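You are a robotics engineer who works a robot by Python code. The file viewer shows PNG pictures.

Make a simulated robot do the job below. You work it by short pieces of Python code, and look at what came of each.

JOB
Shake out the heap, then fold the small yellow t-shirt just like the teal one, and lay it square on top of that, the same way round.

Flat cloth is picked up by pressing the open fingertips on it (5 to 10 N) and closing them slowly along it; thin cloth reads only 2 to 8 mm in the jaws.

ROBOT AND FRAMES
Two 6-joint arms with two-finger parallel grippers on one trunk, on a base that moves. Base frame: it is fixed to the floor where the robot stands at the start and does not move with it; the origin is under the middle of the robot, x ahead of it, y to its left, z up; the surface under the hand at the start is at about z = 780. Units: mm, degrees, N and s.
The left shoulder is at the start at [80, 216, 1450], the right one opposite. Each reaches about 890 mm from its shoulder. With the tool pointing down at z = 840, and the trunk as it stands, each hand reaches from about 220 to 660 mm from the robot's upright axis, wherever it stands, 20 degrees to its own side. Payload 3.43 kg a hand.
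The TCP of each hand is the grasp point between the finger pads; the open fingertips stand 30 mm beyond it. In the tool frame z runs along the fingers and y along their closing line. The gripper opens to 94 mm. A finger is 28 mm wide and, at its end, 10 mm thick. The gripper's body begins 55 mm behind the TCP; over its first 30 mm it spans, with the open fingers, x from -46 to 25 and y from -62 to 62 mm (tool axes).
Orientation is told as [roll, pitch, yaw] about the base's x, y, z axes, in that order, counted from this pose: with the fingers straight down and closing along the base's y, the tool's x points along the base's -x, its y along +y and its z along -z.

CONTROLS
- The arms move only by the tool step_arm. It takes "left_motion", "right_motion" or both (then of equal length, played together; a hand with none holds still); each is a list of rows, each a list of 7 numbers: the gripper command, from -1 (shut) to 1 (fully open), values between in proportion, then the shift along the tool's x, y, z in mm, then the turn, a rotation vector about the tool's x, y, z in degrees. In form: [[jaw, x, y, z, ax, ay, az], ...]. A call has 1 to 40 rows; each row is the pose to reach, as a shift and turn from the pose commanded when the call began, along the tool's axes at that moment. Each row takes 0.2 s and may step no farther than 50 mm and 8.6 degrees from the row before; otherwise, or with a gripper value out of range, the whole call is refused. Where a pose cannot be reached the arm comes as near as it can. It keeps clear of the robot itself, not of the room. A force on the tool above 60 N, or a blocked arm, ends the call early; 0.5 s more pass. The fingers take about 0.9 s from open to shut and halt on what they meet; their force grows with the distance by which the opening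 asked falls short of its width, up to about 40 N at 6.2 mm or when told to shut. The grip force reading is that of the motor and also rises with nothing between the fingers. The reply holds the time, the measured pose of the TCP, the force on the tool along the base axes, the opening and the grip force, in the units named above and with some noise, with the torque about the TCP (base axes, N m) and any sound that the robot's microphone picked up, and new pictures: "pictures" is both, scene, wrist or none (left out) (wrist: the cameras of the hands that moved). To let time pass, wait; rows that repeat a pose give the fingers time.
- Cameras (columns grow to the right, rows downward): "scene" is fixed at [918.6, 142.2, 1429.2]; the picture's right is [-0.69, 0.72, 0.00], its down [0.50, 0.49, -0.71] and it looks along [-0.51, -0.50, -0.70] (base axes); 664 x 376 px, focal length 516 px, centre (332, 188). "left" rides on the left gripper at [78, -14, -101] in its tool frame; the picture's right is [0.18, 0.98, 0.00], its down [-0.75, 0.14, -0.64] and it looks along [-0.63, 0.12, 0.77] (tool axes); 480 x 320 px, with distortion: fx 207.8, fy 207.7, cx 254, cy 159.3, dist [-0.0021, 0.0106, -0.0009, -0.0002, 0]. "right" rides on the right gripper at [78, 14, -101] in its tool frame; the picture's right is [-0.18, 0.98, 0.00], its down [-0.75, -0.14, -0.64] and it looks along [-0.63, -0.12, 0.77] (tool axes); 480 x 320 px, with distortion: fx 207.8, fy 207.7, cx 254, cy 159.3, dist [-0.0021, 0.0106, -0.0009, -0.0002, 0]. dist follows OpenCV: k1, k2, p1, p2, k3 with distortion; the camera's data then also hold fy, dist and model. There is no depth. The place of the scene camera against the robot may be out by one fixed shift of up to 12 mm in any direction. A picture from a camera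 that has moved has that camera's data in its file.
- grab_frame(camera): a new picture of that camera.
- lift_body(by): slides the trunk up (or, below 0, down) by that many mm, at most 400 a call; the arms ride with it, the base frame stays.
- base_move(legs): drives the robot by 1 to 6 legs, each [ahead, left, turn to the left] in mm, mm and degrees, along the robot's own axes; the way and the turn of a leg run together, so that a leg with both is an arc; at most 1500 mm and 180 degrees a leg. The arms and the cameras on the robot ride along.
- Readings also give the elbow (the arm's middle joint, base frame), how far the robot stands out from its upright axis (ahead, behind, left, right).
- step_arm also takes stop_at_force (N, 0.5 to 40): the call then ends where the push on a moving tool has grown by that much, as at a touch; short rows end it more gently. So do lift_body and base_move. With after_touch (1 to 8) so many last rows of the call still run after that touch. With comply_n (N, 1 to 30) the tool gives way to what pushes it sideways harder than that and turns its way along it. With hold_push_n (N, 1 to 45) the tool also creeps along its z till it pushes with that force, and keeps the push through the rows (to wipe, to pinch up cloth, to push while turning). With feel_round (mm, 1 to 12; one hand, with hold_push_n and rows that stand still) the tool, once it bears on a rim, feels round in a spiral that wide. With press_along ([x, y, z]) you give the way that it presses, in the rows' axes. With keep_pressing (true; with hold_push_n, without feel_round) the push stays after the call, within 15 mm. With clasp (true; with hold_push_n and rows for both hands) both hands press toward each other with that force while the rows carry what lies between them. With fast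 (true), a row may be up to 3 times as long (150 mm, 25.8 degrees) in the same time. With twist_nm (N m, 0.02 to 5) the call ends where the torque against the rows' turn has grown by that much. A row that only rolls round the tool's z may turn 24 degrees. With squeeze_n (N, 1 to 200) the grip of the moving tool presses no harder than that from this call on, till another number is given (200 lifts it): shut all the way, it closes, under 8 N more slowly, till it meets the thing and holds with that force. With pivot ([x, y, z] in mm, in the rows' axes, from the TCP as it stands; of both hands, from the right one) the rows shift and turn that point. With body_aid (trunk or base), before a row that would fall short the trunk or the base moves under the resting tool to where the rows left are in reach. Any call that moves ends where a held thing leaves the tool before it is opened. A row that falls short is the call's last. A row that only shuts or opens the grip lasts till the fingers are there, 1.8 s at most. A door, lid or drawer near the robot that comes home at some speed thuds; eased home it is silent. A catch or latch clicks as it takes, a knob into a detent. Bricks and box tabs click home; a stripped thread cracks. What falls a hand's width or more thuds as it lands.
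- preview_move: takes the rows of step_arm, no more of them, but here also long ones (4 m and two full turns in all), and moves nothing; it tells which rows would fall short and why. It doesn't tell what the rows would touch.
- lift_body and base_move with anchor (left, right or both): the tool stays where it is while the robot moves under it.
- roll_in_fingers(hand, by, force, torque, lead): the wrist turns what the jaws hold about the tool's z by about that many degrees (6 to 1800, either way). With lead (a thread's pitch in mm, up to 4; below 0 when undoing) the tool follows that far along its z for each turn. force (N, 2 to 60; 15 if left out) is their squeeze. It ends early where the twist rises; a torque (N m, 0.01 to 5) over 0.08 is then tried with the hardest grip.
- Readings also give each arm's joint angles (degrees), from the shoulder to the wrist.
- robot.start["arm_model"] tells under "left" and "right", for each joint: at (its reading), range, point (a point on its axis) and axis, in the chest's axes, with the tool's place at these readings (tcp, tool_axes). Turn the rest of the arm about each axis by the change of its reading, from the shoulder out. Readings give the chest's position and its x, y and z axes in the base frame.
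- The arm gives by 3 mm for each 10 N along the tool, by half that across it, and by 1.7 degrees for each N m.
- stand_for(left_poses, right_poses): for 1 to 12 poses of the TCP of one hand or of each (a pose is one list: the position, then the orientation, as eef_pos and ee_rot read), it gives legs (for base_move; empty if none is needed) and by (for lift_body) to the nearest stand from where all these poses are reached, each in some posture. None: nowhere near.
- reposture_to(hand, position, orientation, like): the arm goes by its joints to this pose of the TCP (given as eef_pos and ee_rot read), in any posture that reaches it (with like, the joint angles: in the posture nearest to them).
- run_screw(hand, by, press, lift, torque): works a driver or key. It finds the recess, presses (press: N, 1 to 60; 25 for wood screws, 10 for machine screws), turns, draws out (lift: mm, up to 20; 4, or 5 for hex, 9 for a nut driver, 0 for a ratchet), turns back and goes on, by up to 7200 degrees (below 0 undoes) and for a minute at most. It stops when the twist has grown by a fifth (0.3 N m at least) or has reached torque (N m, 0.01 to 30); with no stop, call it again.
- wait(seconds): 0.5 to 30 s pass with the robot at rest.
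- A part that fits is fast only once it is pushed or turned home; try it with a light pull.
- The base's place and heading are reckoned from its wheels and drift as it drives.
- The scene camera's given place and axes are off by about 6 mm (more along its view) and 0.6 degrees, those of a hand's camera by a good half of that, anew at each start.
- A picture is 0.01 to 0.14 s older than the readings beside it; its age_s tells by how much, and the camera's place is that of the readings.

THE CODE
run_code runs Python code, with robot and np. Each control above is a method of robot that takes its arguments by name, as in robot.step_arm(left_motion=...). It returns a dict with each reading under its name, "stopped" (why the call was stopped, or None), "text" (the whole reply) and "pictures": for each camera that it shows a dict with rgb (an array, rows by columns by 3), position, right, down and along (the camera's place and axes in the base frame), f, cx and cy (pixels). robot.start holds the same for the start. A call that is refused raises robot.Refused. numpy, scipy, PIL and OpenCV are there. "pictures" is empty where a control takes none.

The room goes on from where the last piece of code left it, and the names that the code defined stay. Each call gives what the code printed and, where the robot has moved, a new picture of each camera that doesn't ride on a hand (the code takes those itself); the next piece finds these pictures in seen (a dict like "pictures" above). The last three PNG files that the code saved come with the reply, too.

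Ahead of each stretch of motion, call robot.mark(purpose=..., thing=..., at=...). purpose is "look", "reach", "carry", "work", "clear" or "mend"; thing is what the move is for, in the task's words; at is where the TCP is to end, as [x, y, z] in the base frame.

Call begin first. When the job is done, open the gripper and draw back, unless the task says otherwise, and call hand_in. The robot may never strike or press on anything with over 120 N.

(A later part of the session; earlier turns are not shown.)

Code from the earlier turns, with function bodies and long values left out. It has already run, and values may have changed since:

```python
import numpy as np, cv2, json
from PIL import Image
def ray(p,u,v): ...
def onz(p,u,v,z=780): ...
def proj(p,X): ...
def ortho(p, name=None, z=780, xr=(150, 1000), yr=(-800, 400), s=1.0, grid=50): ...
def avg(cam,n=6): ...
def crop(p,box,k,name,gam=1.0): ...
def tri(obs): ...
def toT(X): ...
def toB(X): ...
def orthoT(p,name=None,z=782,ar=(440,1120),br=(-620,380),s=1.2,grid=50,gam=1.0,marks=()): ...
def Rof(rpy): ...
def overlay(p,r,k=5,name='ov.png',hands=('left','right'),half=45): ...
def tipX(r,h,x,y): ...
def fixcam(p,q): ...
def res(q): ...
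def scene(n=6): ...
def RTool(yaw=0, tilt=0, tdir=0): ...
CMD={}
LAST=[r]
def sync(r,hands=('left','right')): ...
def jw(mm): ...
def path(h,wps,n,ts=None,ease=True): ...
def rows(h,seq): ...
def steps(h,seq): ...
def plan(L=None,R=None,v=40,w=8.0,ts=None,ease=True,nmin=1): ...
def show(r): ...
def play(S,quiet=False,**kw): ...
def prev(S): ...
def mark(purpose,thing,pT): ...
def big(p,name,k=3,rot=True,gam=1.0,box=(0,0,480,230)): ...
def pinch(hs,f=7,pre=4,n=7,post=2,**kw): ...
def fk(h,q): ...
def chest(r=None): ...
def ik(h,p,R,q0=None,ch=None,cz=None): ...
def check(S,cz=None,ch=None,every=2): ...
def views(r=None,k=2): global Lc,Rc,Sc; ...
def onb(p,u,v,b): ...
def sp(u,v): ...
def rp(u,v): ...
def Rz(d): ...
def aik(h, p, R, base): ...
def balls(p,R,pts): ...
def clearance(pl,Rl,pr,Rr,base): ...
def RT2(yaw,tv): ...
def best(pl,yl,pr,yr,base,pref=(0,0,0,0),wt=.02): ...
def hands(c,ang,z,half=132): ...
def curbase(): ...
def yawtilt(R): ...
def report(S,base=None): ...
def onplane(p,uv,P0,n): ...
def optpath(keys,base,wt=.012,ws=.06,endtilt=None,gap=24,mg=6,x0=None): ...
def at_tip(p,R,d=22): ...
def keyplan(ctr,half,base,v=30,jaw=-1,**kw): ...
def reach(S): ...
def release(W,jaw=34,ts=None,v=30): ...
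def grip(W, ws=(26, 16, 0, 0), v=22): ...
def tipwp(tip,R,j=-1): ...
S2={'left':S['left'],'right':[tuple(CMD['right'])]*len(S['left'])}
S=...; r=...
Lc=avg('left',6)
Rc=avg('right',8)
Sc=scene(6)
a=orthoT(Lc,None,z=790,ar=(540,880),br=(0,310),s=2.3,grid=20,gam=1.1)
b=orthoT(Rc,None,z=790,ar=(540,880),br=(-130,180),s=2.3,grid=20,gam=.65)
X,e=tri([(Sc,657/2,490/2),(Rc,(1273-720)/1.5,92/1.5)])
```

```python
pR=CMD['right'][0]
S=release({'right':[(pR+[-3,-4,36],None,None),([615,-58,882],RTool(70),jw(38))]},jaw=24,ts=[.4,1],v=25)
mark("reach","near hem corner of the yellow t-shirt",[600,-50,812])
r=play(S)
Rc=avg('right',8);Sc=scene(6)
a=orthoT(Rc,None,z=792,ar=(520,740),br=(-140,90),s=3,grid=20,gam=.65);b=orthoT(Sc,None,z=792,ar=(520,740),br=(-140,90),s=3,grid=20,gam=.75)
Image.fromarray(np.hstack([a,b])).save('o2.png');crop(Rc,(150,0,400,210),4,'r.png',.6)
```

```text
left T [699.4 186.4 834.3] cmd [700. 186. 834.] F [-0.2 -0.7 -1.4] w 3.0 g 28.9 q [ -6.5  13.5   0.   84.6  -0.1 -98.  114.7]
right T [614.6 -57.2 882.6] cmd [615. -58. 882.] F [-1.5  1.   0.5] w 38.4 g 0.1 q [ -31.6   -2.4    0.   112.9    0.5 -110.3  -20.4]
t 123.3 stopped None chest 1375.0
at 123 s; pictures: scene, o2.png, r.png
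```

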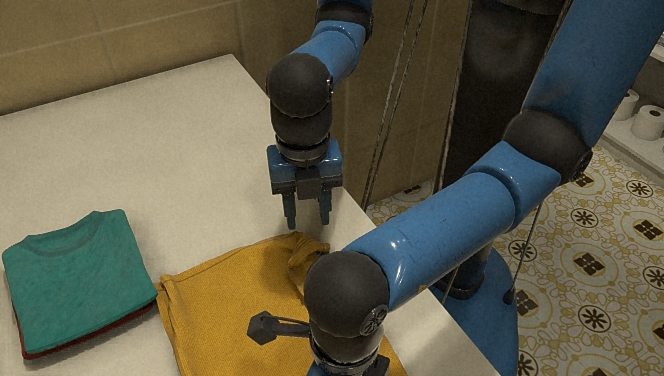

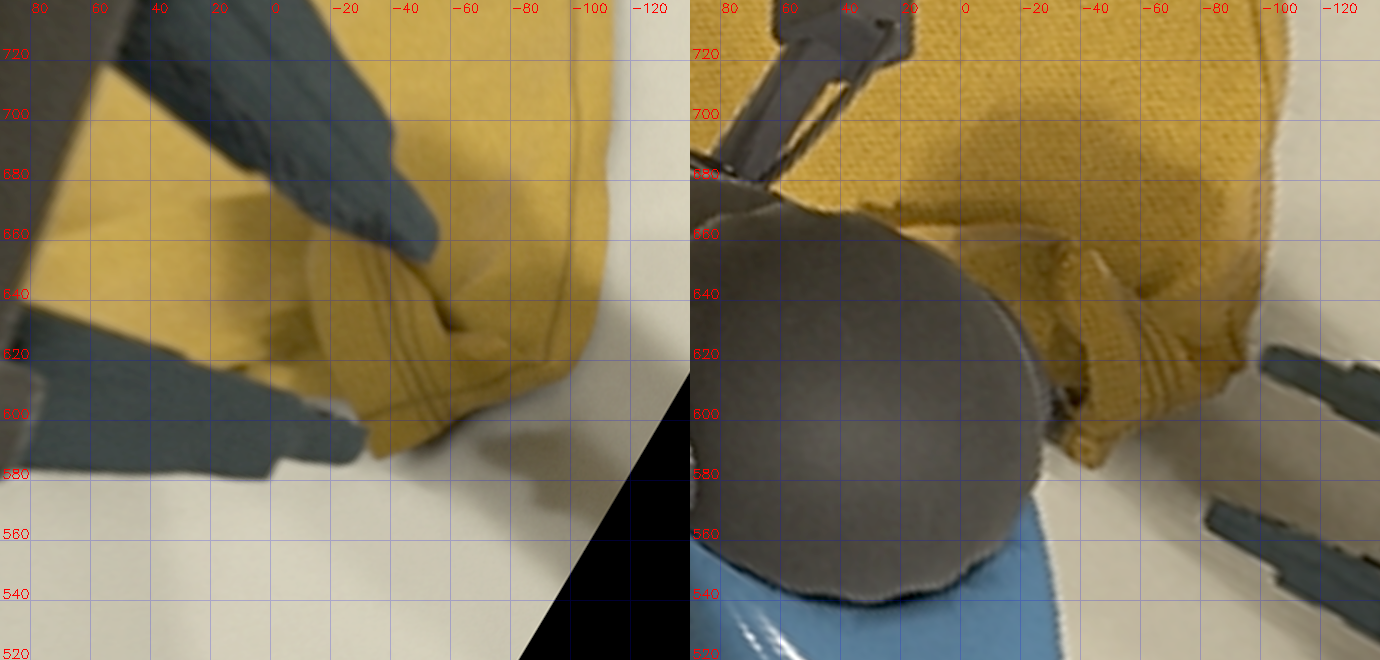

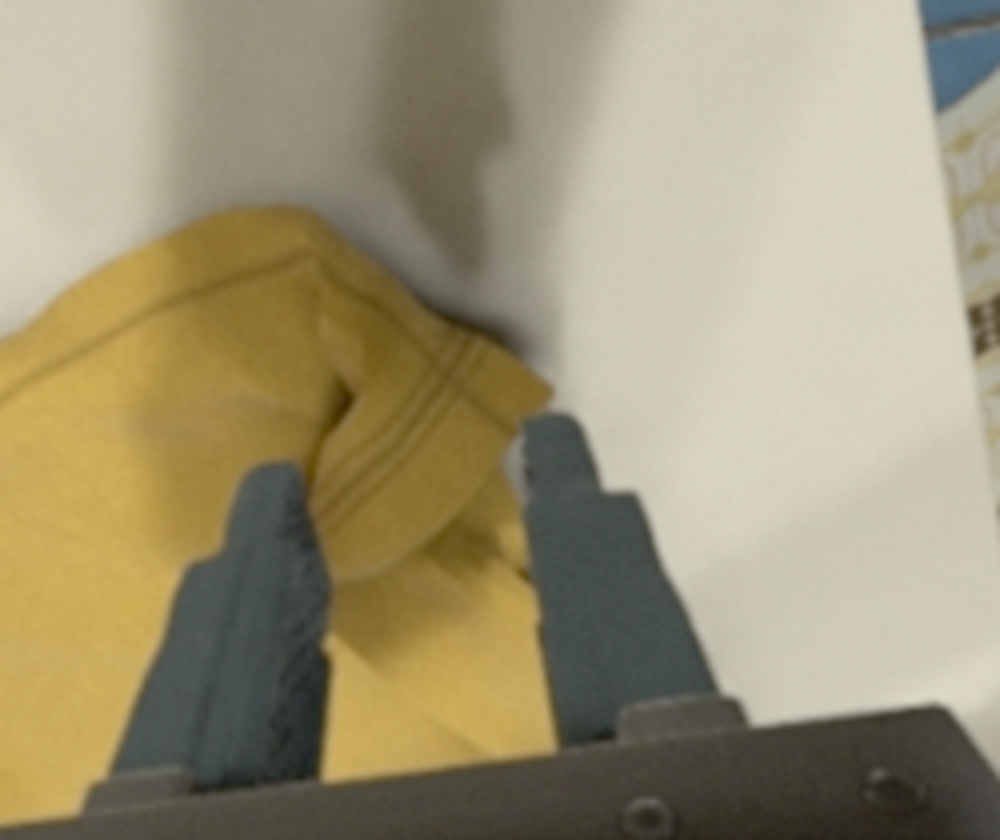

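```python
S=grip({'right':[([596,-42,840],RTool(24),jw(34)),([593,-40,811.5],RTool(18),jw(34))]})
r=play(S)
if r['right_gripper_width']>1.2:
    S=plan(R=[tipwp([603,-52,822],RTool(35)),tipwp([632,-88,836],RTool(66)),tipwp([660,-101,822],RTool(85)),tipwp([672,-103,800],RTool(90))],
           L=[tipwp([703,186,808],RTool(126)),tipwp([712,187,812],RTool(128)),tipwp([721,187,810],RTool(131)),tipwp([724,187,804],RTool(132))],ts=[1,2,3,3.7],v=20)
    report(S)
    if reach(S):
        mark("work","fold the near side of the yellow t-shirt",[672,-103,830])
        r=play(S)
views()
a=orthoT(Lc,None,z=792,ar=(540,880),br=(0,310),s=2.3,grid=20,gam=1.1);b=orthoT(Sc,None,z=792,ar=(540,880),br=(-140,220),s=2.3,grid=20,gam=.75)
Image.fromarray(np.hstack([a,b])).save('o2.png')
```

```text
left T [698.6 186.1 834.5] cmd [700. 186. 834.] F [-0.1 -0.3 -1. ] w 3.0 g 28.4 q [ -6.5  13.4   0.   84.7  -0.1 -97.9 114.7]
right T [592.8 -38.7 814.8] cmd [593.  -40.  811.5] F [-1.2 -1.1  7.7] w 2.5 g 37.2 q [-36.7  -3.6   0.  101.8   0.1 -97.9  36.7]
t 127.6 stopped None chest 1375.1
mL [17 17 17 17 17 16 16 16 16 17 17 17 17 17 18 18 18 19]
mR [16 15 13 12 11 10  9  8  8  8  8  9 10 10 11 12 13 14]
gap [104 104 106 110 114 120 130 143 155 162 167 171 174 175 177 177 178 178]
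col [37 37 38 38 39 39 40 41 41 41 42 42 42 42 43 43 43 43]
18 every row is in reach
left T [723.9 187.7 834.3] cmd [724. 187. 834.] F [-0.1  0.3  1.1] w 3.0 g 28.2 q [ -6.9  17.7   0.   78.7  -0.1 -96.4 121.2]
right T [ 671.2 -102.3  830.1] cmd [ 672. -103.  830.] F [ 0.8  0.  -1.2] w 2.5 g 37.4 q [ -19.6   -1.9    0.   102.8    0.1 -101.1  -52.2]
t 131.5 stopped None chest 1375.0
at 132 s; pictures: scene, hands.png, scene2.png, o2.png
```

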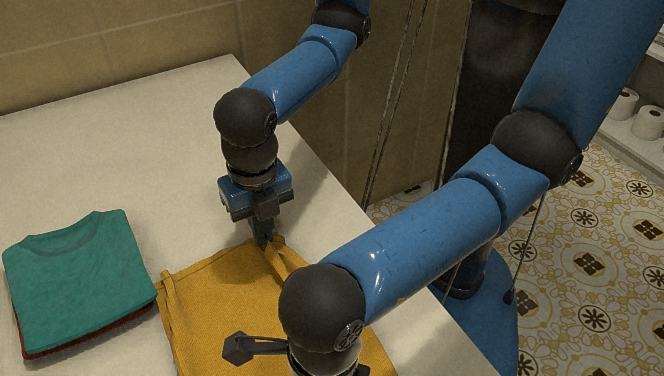

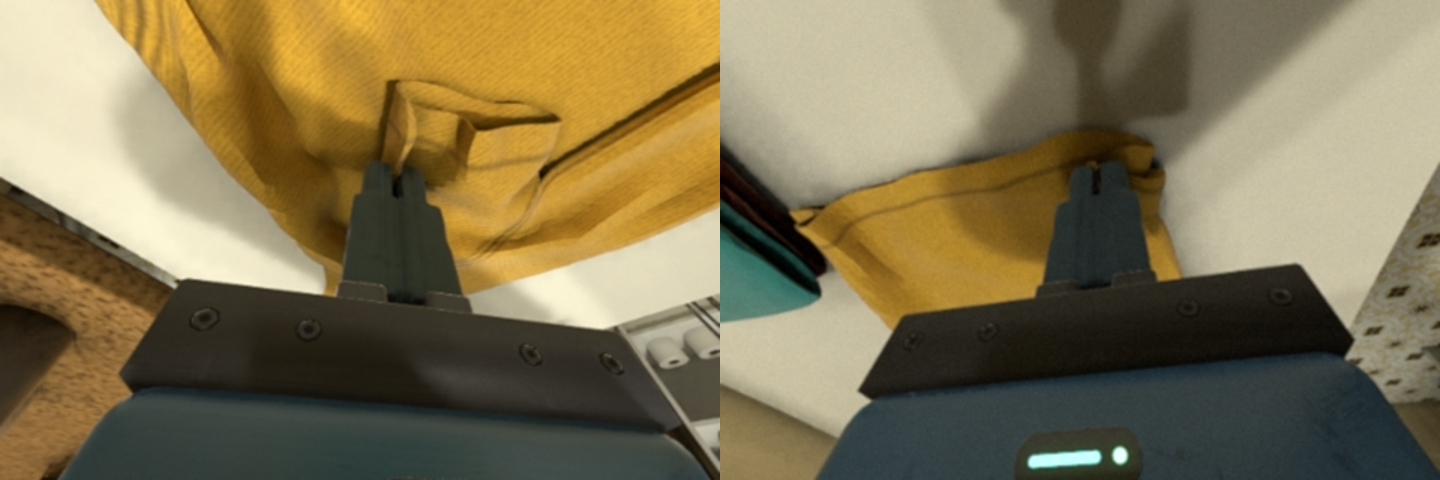

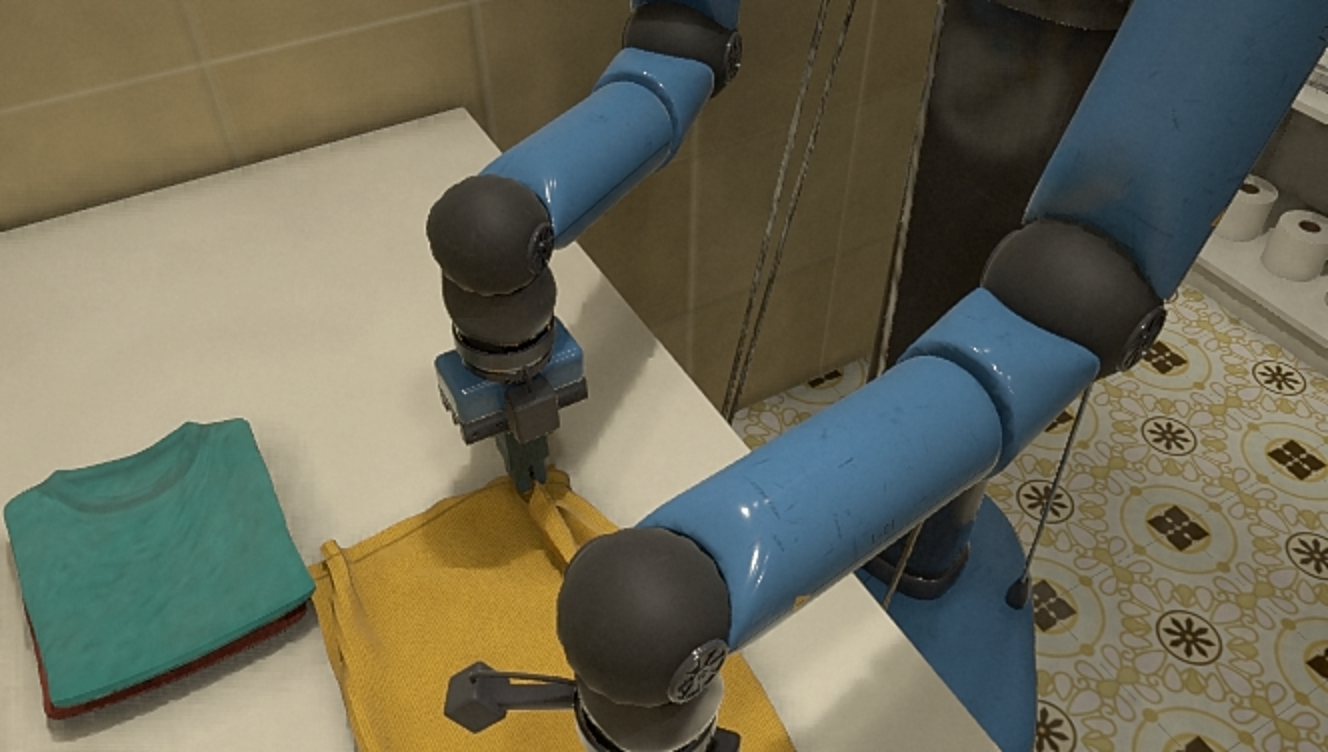

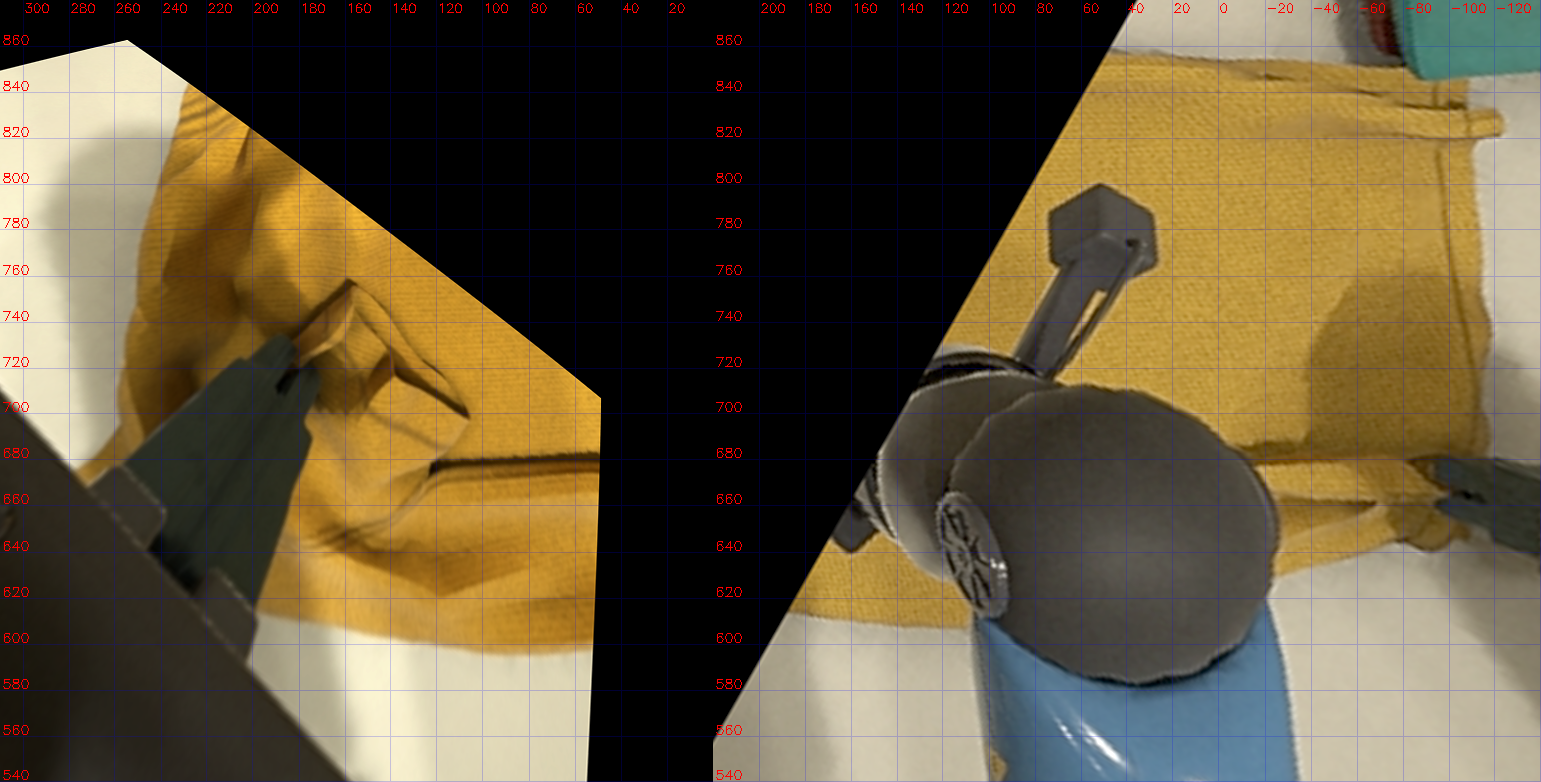

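```python
pL=CMD['left'][0];pR=CMD['right'][0]
S=release({'left':[(pL+[4,0,42],None,None),([800,170,935],RT2(135,(8,0)),jw(40))],'right':[(pR+[4,-4,42],None,None),([750,-115,935],RT2(90,(4,2)),jw(36))]},jaw=24,ts=[.35,1],v=32)
report(S)
if reach(S):
    mark("reach","far sleeve and hem corner of the yellow t-shirt",[890,180,812])
    r=play(S);views()
    a=orthoT(Lc,None,z=792,ar=(560,980),br=(-20,330),s=2,grid=20,gam=1.1);b=orthoT(Rc,None,z=792,ar=(560,980),br=(-200,180),s=2,grid=20,gam=.65)
    Image.fromarray(np.hstack([a,b])).save('o2.png')
```

```text
mL [19 16 13 11 11 12 14]
mR [14 11  8  5  3  2  1]
gap [178 179 181 183 181 178 175]
col [43 43 44 45 49 56 63]
7 every row is in reach
left T [799.3 170.5 935.2] cmd [800. 170. 935.] F [-0.2 -0.3 -0.9] w 40.0 g 0.1 q [  -9.9   26.9    0.    82.4    0.9 -101.3  127.5]
right T [ 749.4 -115.2  935.1] cmd [ 750. -115.  935.] F [-0.7 -1.1 -0.7] w 36.4 g 0.2 q [ -11.3    8.4    0.   109.8    0.2 -114.1  -60.6]
t 138.5 stopped None chest 1375.0
at 138 s; pictures: scene, hands.png, scene2.png, o2.png
```

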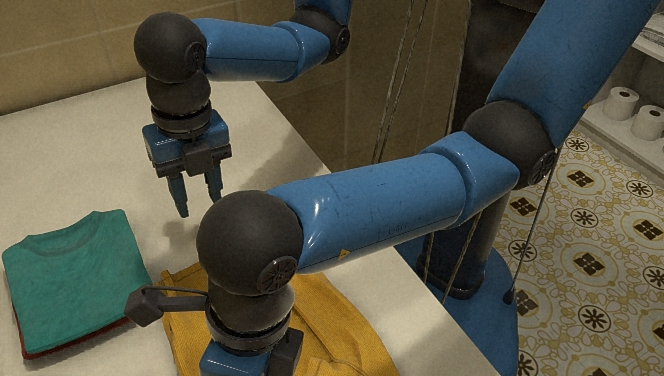

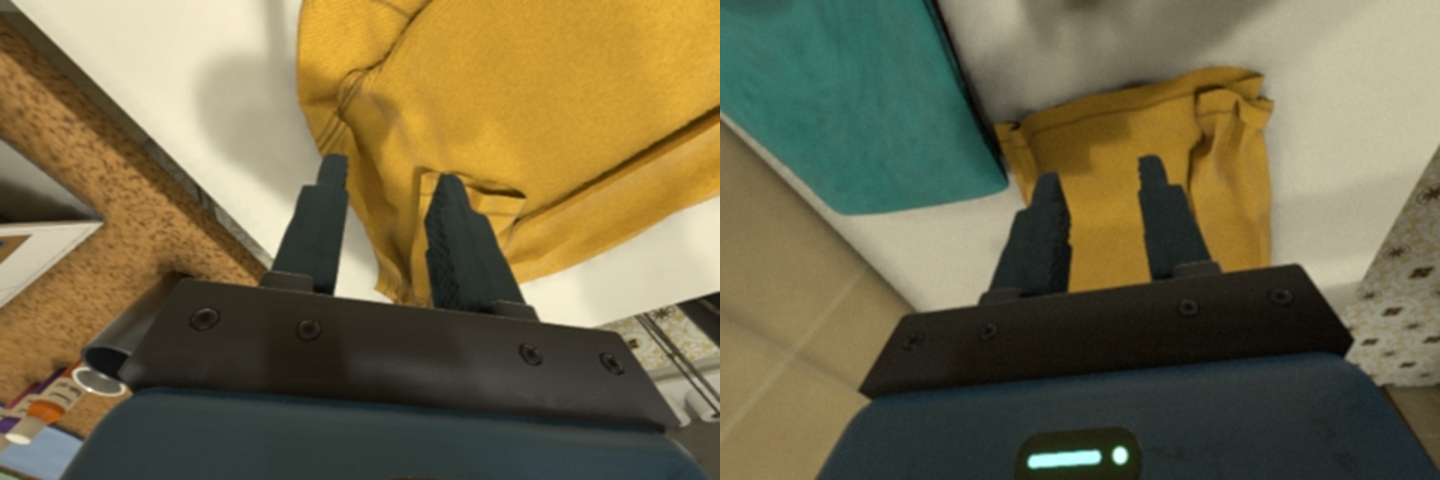

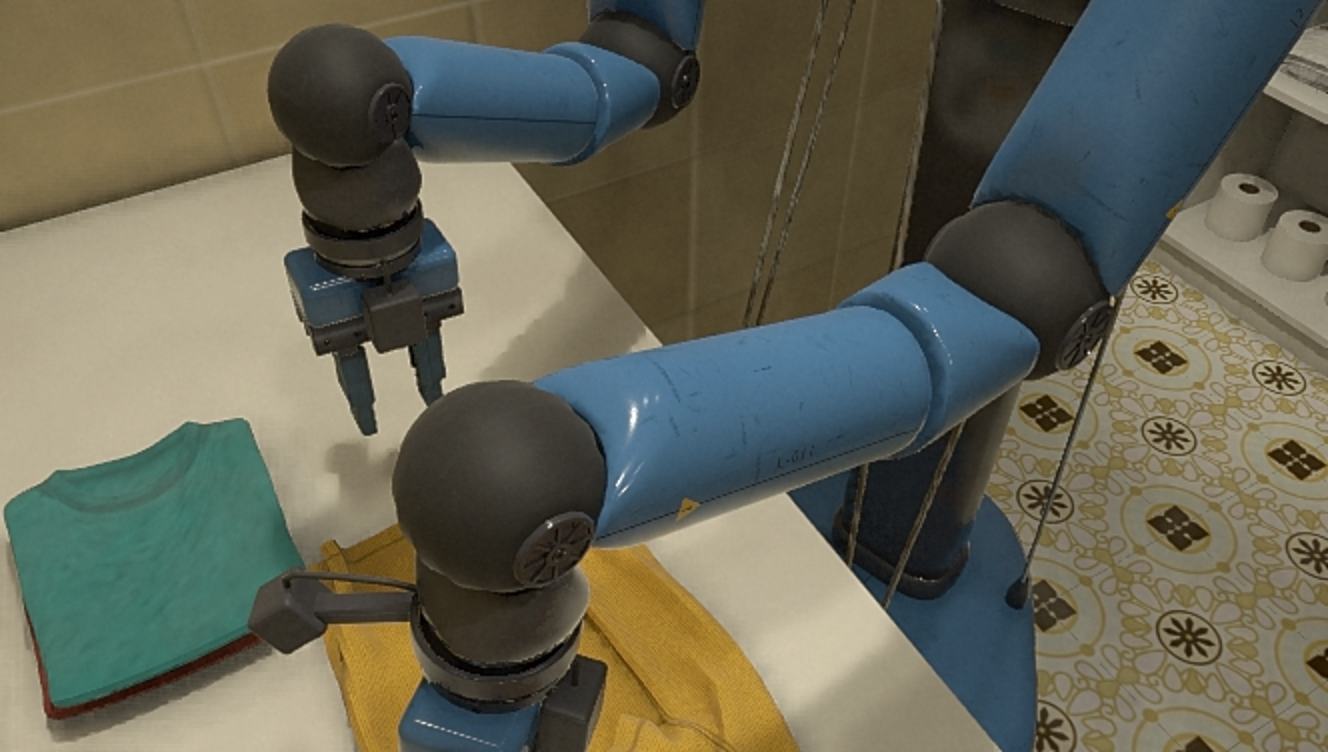

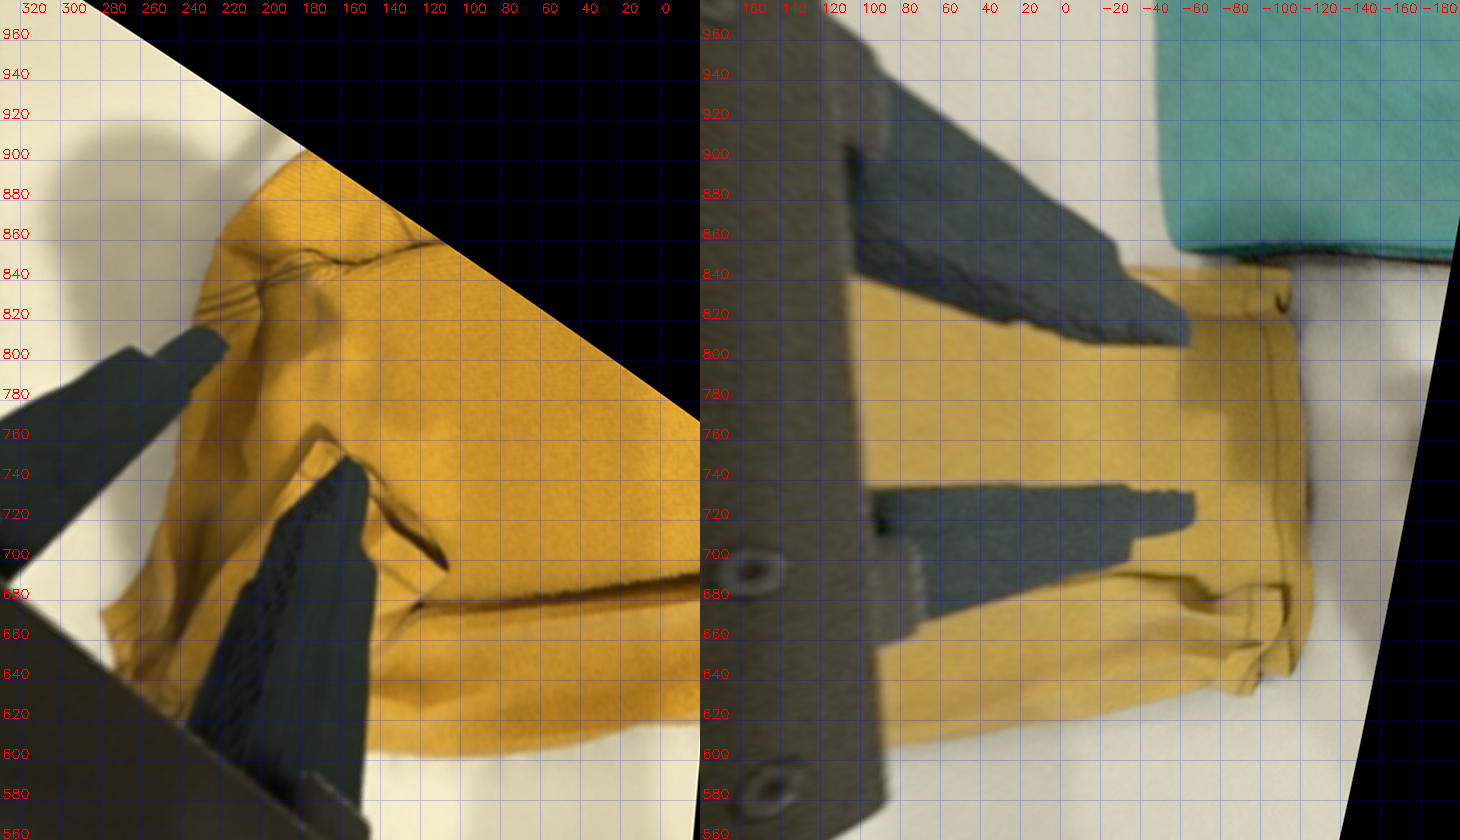

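```python
r=robot.lift_body(by=-60);LAST[0]=r;sync(r);show(r)
tl=12*np.array([np.cos(np.radians(-42)),np.sin(np.radians(-42))])
S=plan(L=[([880,184,872],RT2(138,tl+[6,2]),jw(38))],R=[([836,-46,868],RT2(90,(2,0)),jw(32))],v=30)
report(S)
if reach(S):
    r=play(S);views()
    a=orthoT(Lc,None,z=792,ar=(760,980),br=(70,280),s=3.3,grid=20,gam=1.1);b=orthoT(Rc,None,z=790,ar=(720,940),br=(-140,70),s=3.3,grid=20,gam=.65)
    Image.fromarray(np.hstack([a,b])).save('o2.png')
```

```text
left T [799.8 170.6 875.6] cmd [799.8 170.6 875.6] F [ 0.4 -0.2  0.8] w 40.0 g 0.0 q [  -9.8   26.9    0.    82.4    1.  -101.3  127.4]
right T [ 750.2 -115.2  875.9] cmd [ 750.2 -115.2  875.9] F [-1.  -0.2  0. ] w 36.4 g 0.1 q [ -11.3    8.5    0.   109.9    0.2 -114.1  -60.6]
t 139.8 stopped None chest 1315.2
mL [16 19 22 26 29]
mR [2 3 5 6 8]
gap [169 159 147 135 127]
col [ 69  77  86  96 103]
5 every row is in reach
left T [879.4 183.8 871.7] cmd [880. 184. 872.] F [-0.4 -1.1 -0.7] w 40.0 g 0.0 q [ -7.1  37.6   0.   62.3   8.8 -86.3 127.8]
right T [835.6 -45.5 867.2] cmd [836. -46. 868.] F [-0.5 -0.3  0.2] w 33.4 g 0.1 q [ -14.    26.     0.    82.7   -1.3 -106.8  -58.7]
t 141.3 stopped None chest 1315.3
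at 141 s; pictures: scene, hands.png, scene2.png, o2.png
```

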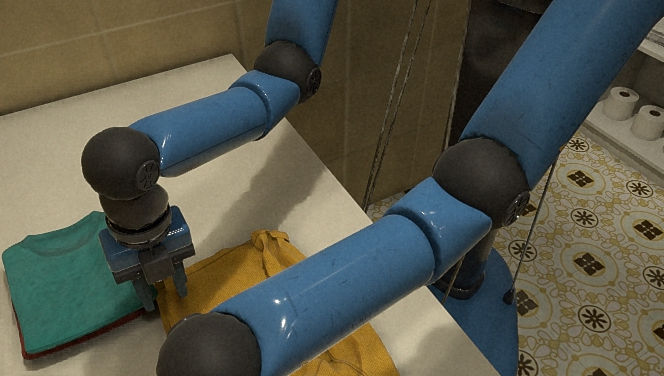

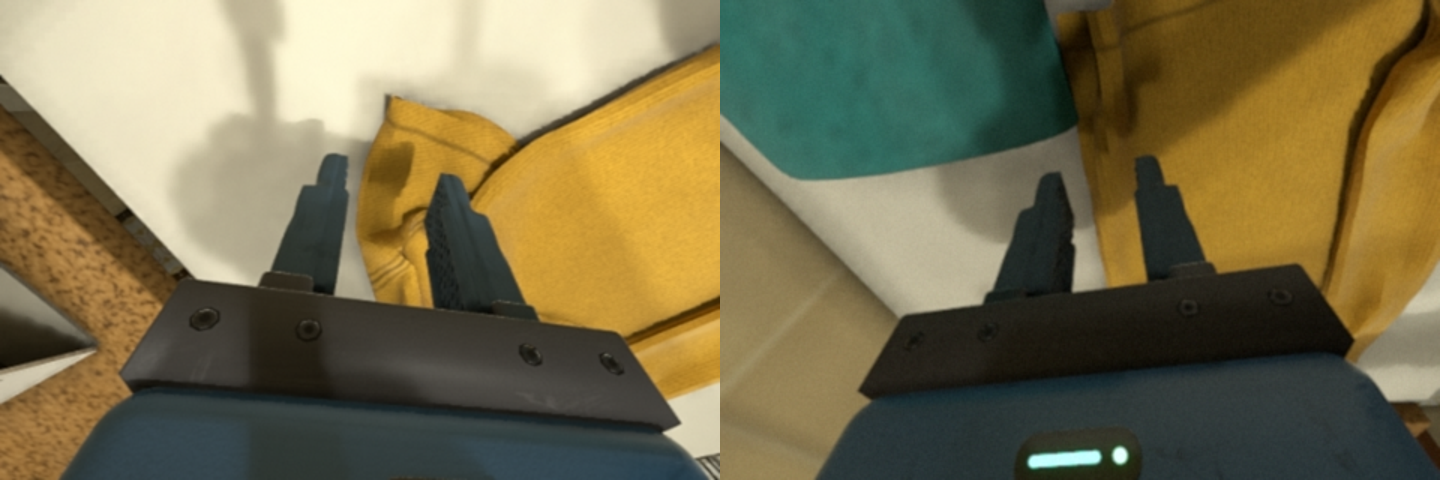

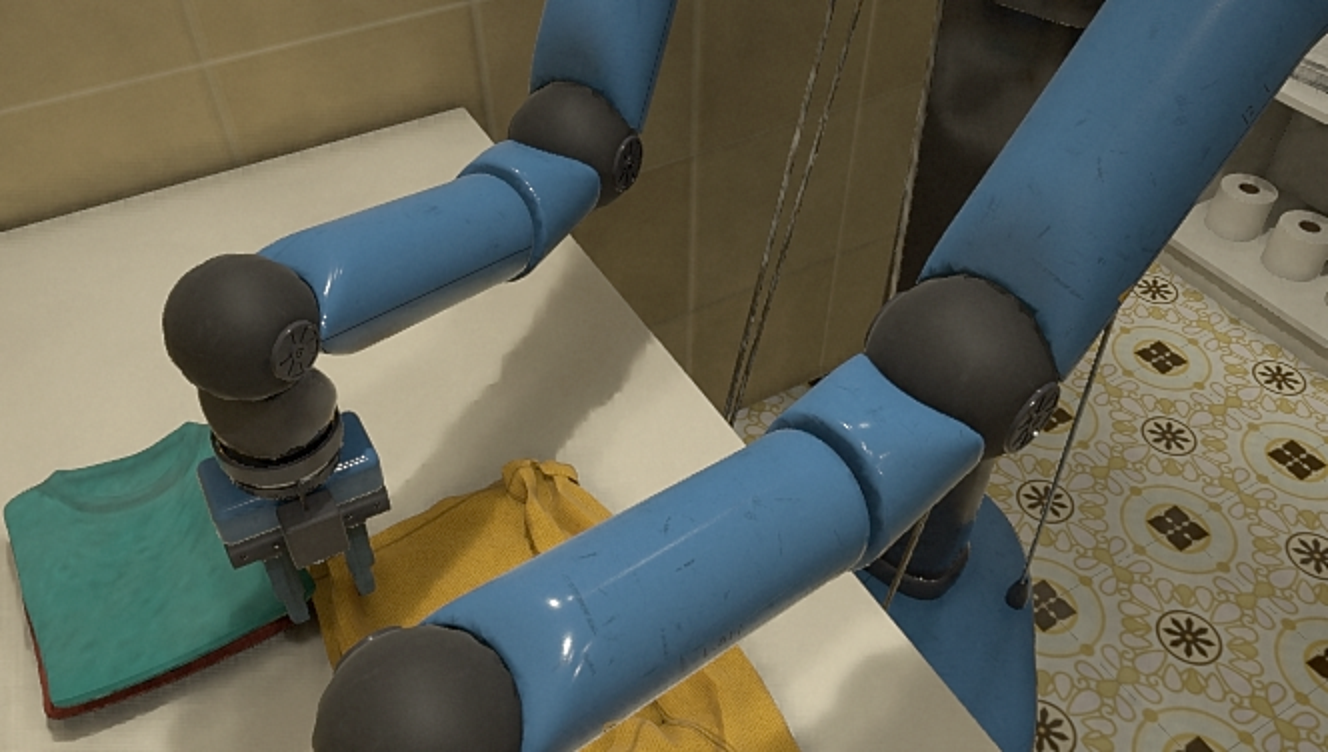

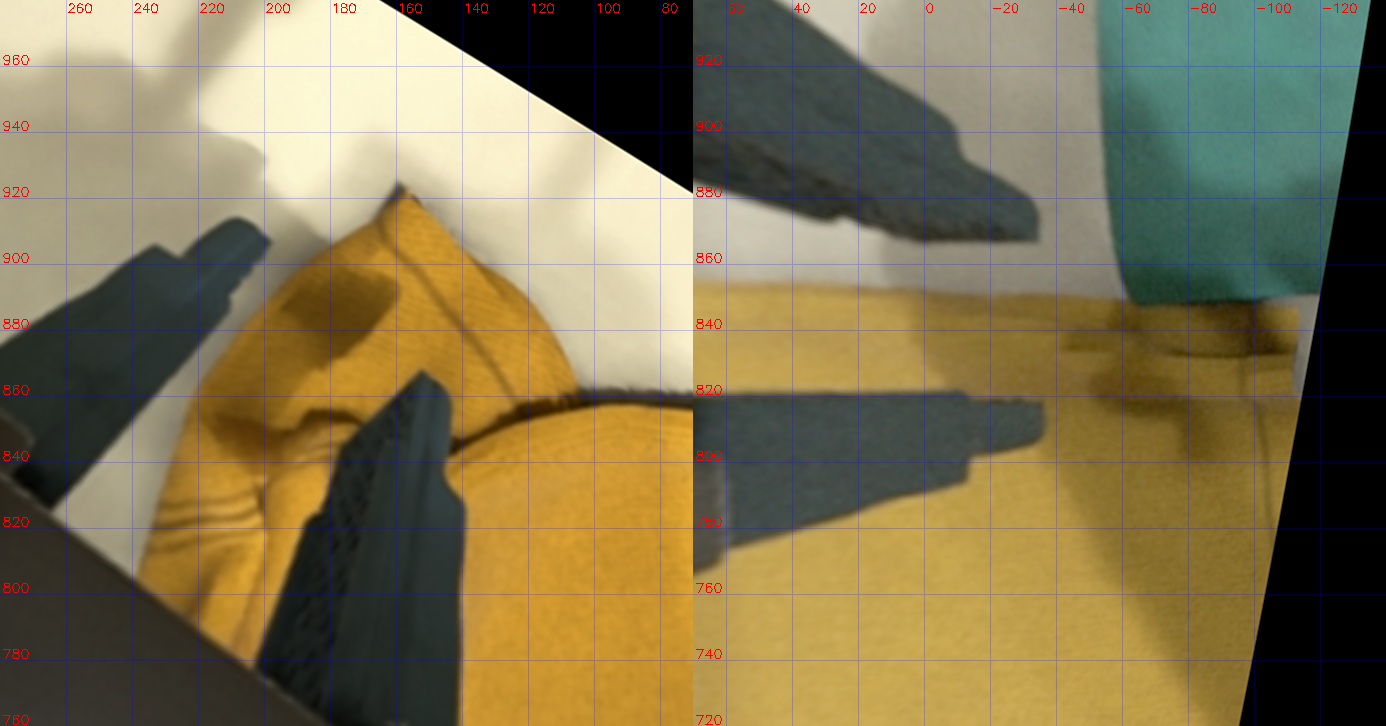

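```python
RL=RT2(129,(12,-10))
tip=np.array([896,177,784.6]);pl=tip-30*RL[:,2];print(pl)
S=grip({'left':[(pl,RL,jw(38))],'right':[([843,-46,811],RTool(90),jw(32))]})
report(S)
if reach(S):
    r=play(S)
    if min(r['left_gripper_width'],r['right_gripper_width'])>1.2:
        S=plan(L=[tipwp([876,180,832],RT2(120,(10,-6))),tipwp([815,184,876],RT2(100,(6,0))),tipwp([735,184,868],RT2(74,(8,0))),tipwp([672,182,830],RT2(56,(6,0))),tipwp([660,181,812],RT2(52,(4,0)))],
               R=[tipwp([835,-46,805],RT2(90,(0,0))),tipwp([808,-47,828],RT2(90,(2,0))),tipwp([775,-48,828],RT2(90,(2,0))),tipwp([748,-49,812],RT2(90,(1,0))),tipwp([742,-49,800],RT2(90,(0,0)))],ts=[1,2,3,4,4.6],v=24)
        report(S)
        if reach(S):
            mark("work","fold the far side of the yellow t-shirt",S['left'][-1][0])
            r=play(S)
views()
a=orthoT(Lc,None,z=795,ar=(560,880),br=(0,310),s=2.3,grid=20,gam=1.1);b=orthoT(Rc,None,z=792,ar=(560,880),br=(-140,170),s=2.3,grid=20,gam=.65)
Image.fromarray(np.hstack([a,b])).save('o2.png')
```

```text
[889.8 182.2 813.5]
mL [31 31 23 17 17 17 17 17 17]
mR [10 12 15 17 17 17 17 17 17]
gap [129 130 129 128 128 128 128 128 128]
col [103 104 106 107 107 107 107 107 107]
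9 every row is in reach
left T [889.2 182.1 815. ] cmd [889.8 182.2 813.5] F [-1.  -0.5  5.3] w 3.0 g 40.0 q [ -6.2  44.3   0.   39.6  12.8 -74.3 115. ]
right T [841.6 -45.9 812. ] cmd [843. -46. 811.] F [ 0.5 -1.7  1.9] w 3.1 g 39.9 q [-13.1  26.8   0.   71.3  -0.1 -97.9 -59.2]
t 149.0 stopped None chest 1315.3
mL [19 22 25 29 28 25 20 15 10  8  6  5  4  4  4  5  5  6  6  6  6]
mR [17 16 15 14 13 12 10  9  8  7  6  6  5  5  5  5  6  6  6  7  7]
gap [127 125 123 119 114 108 101  93  86  82  84  91 102 112 121 128 134 136
 135 135 134]
col [107 107 107 106 105 103  99  95  90  86  82  78  74  71  68  66  64  63
  63  62  62]
21 every row is in reach
left T [657.9 180.9 841.5] cmd [657.9 181.  841.9] F [ 0.7 -1.6 -0.7] w 3.0 g 40.0 q [  -5.5    6.5    0.   105.9    1.1 -108.7   40.3]
right T [741.9 -48.6 828.8] cmd [742. -49. 830.] F [-0.   0.1 -1.8] w 3.1 g 39.5 q [ -19.6   13.1    0.    95.     0.  -108.   -52.7]
t 154.0 stopped None chest 1315.3
at 156 s; pictures: scene, hands.png, scene2.png, o2.png
```

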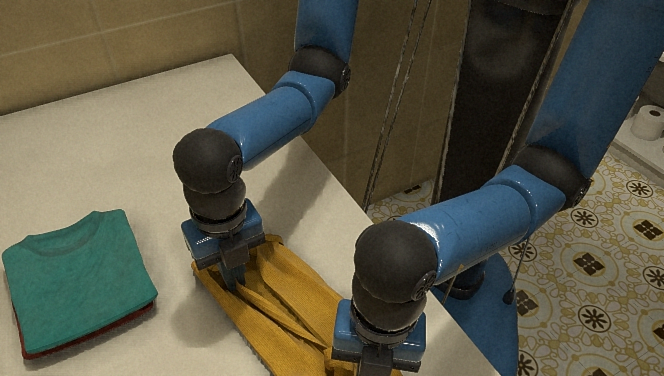

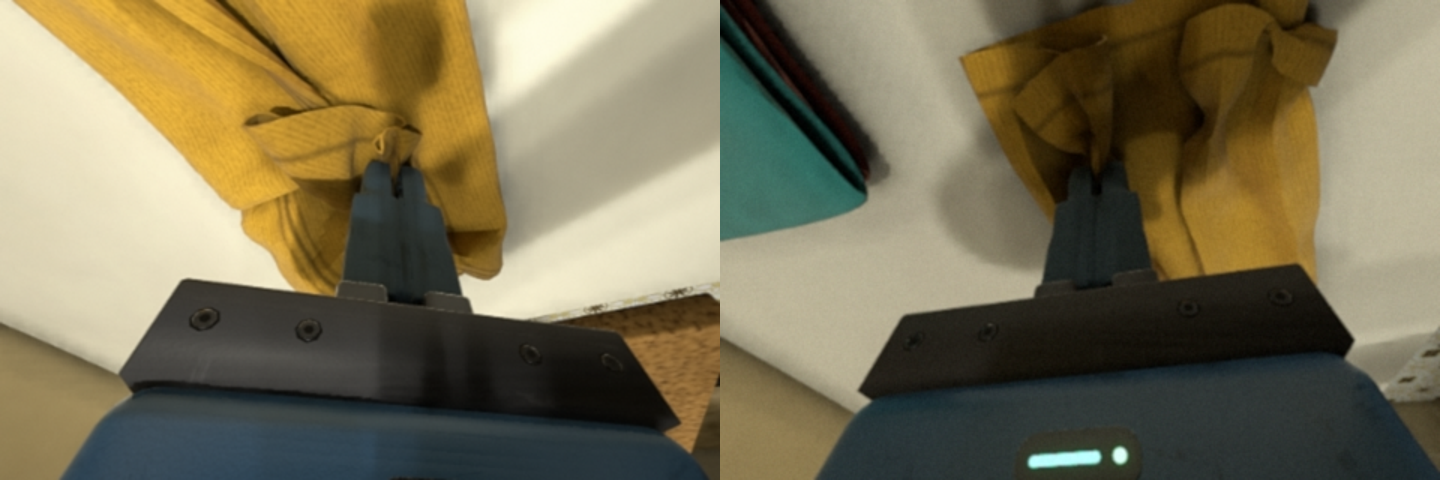

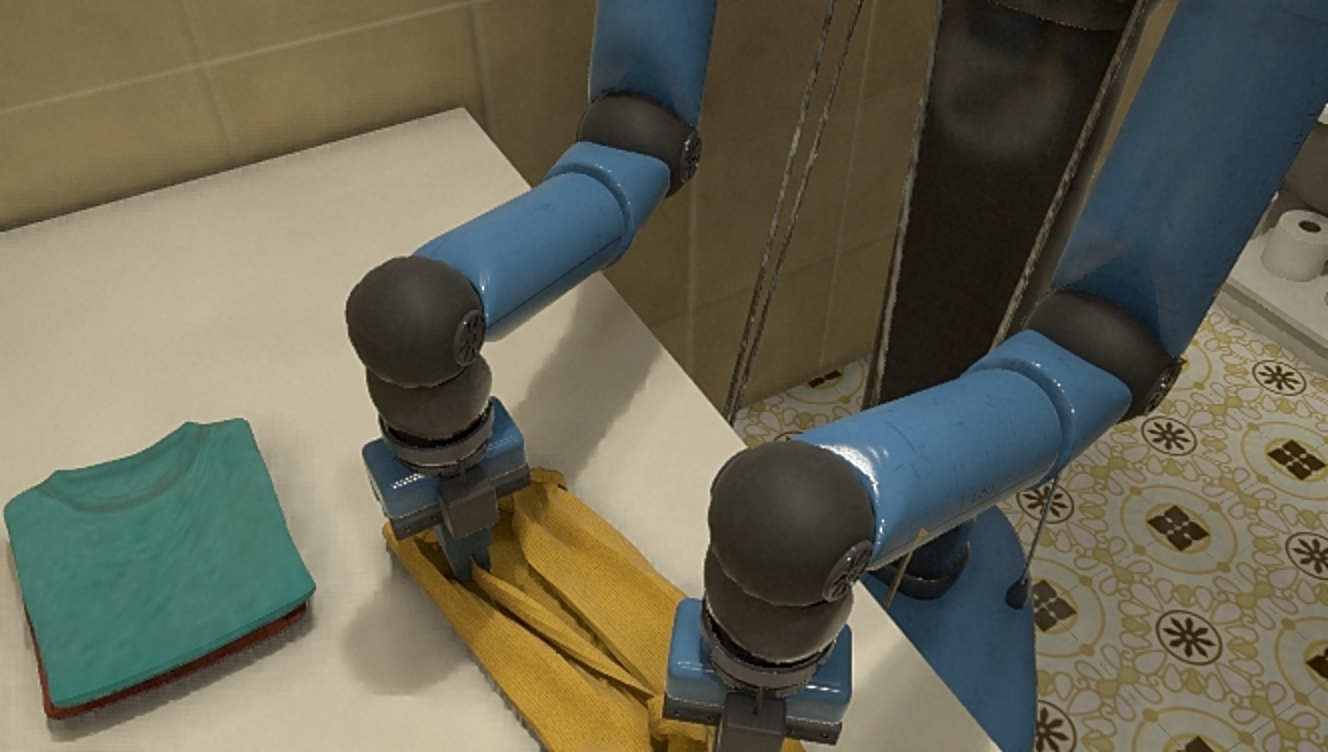

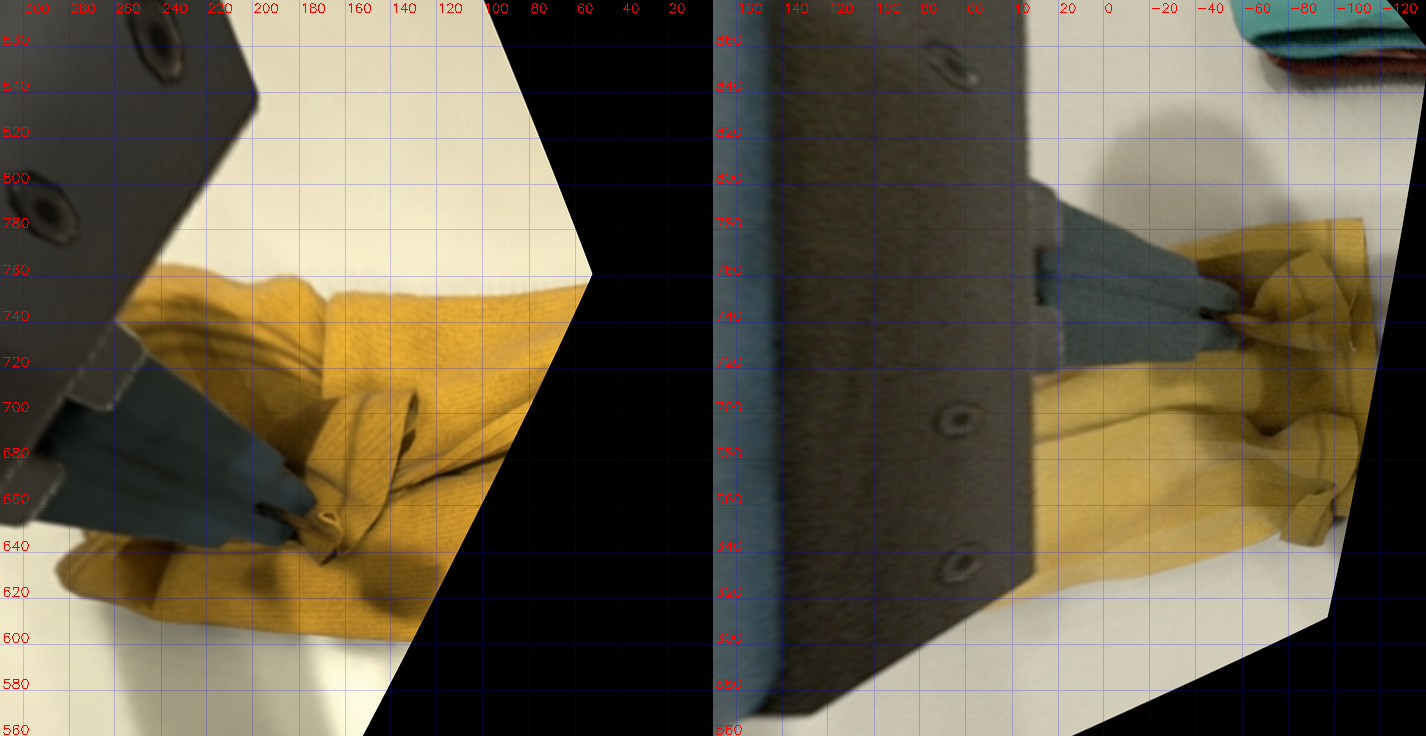

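```python
S=plan(L=[tipwp([700,182,850],RT2(60,(7,0))),tipwp([765,183,874],RT2(75,(7,0))),tipwp([812,183,872],RT2(88,(6,0))),tipwp([770,185,858],RT2(72,(6,0))),tipwp([732,186,830],RT2(58,(4,0))),tipwp([720,186,810],RT2(54,(2,0)))],
       R=[tipwp([760,-49,820],RT2(90,(1,0))),tipwp([795,-49,832],RT2(90,(2,0))),tipwp([822,-49,826],RT2(90,(1,0))),tipwp([798,-49,824],RT2(90,(1,0))),tipwp([772,-49,811],RT2(90,(0,0))),tipwp([764,-49,799],RT2(90,(0,0)))],ts=[1,2,3,4,5,5.6],v=24)
report(S)
if reach(S):
    mark("mend","far side fold of the yellow t-shirt",S['left'][-1][0])
    r=play(S)
views()
a=orthoT(Lc,None,z=795,ar=(560,880),br=(0,310),s=2.3,grid=20,gam=1.1);b=orthoT(Sc,None,z=792,ar=(560,880),br=(-140,170),s=2.3,grid=20,gam=.75)
Image.fromarray(np.hstack([a,b])).save('o2.png')
```

```text
mL [6 5 5 4 4 4 4 5 6 8 9 9 8 7 7 7 7 7 8 8 8]
mR [6 6 5 5 5 5 5 6 6 7 8 8 7 7 6 6 6 7 7 8 8]
gap [135 135 133 129 124 116 106  98  92  87  85  87  93 100 106 112 117 120
 122 123 123]
col [62 63 65 67 69 73 77 82 87 93 96 94 90 85 82 79 76 74 72 71 70]
21 every row is in reach
left T [718.5 185.2 839.6] cmd [719. 186. 840.] F [ 0.8 -1.1  0.9] w 3.0 g 40.0 q [  -6.9   16.7    0.    91.8    0.3 -106.6   43.2]
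right T [763.3 -48.3 827.8] cmd [764. -49. 829.] F [-0.9  0.8 -1.5] w 3.1 g 39.7 q [ -18.1   15.8    0.    91.1   -0.2 -106.7  -54.3]
t 161.1 stopped None chest 1315.3
at 162 s; pictures: scene, hands.png, scene2.png, o2.png
```

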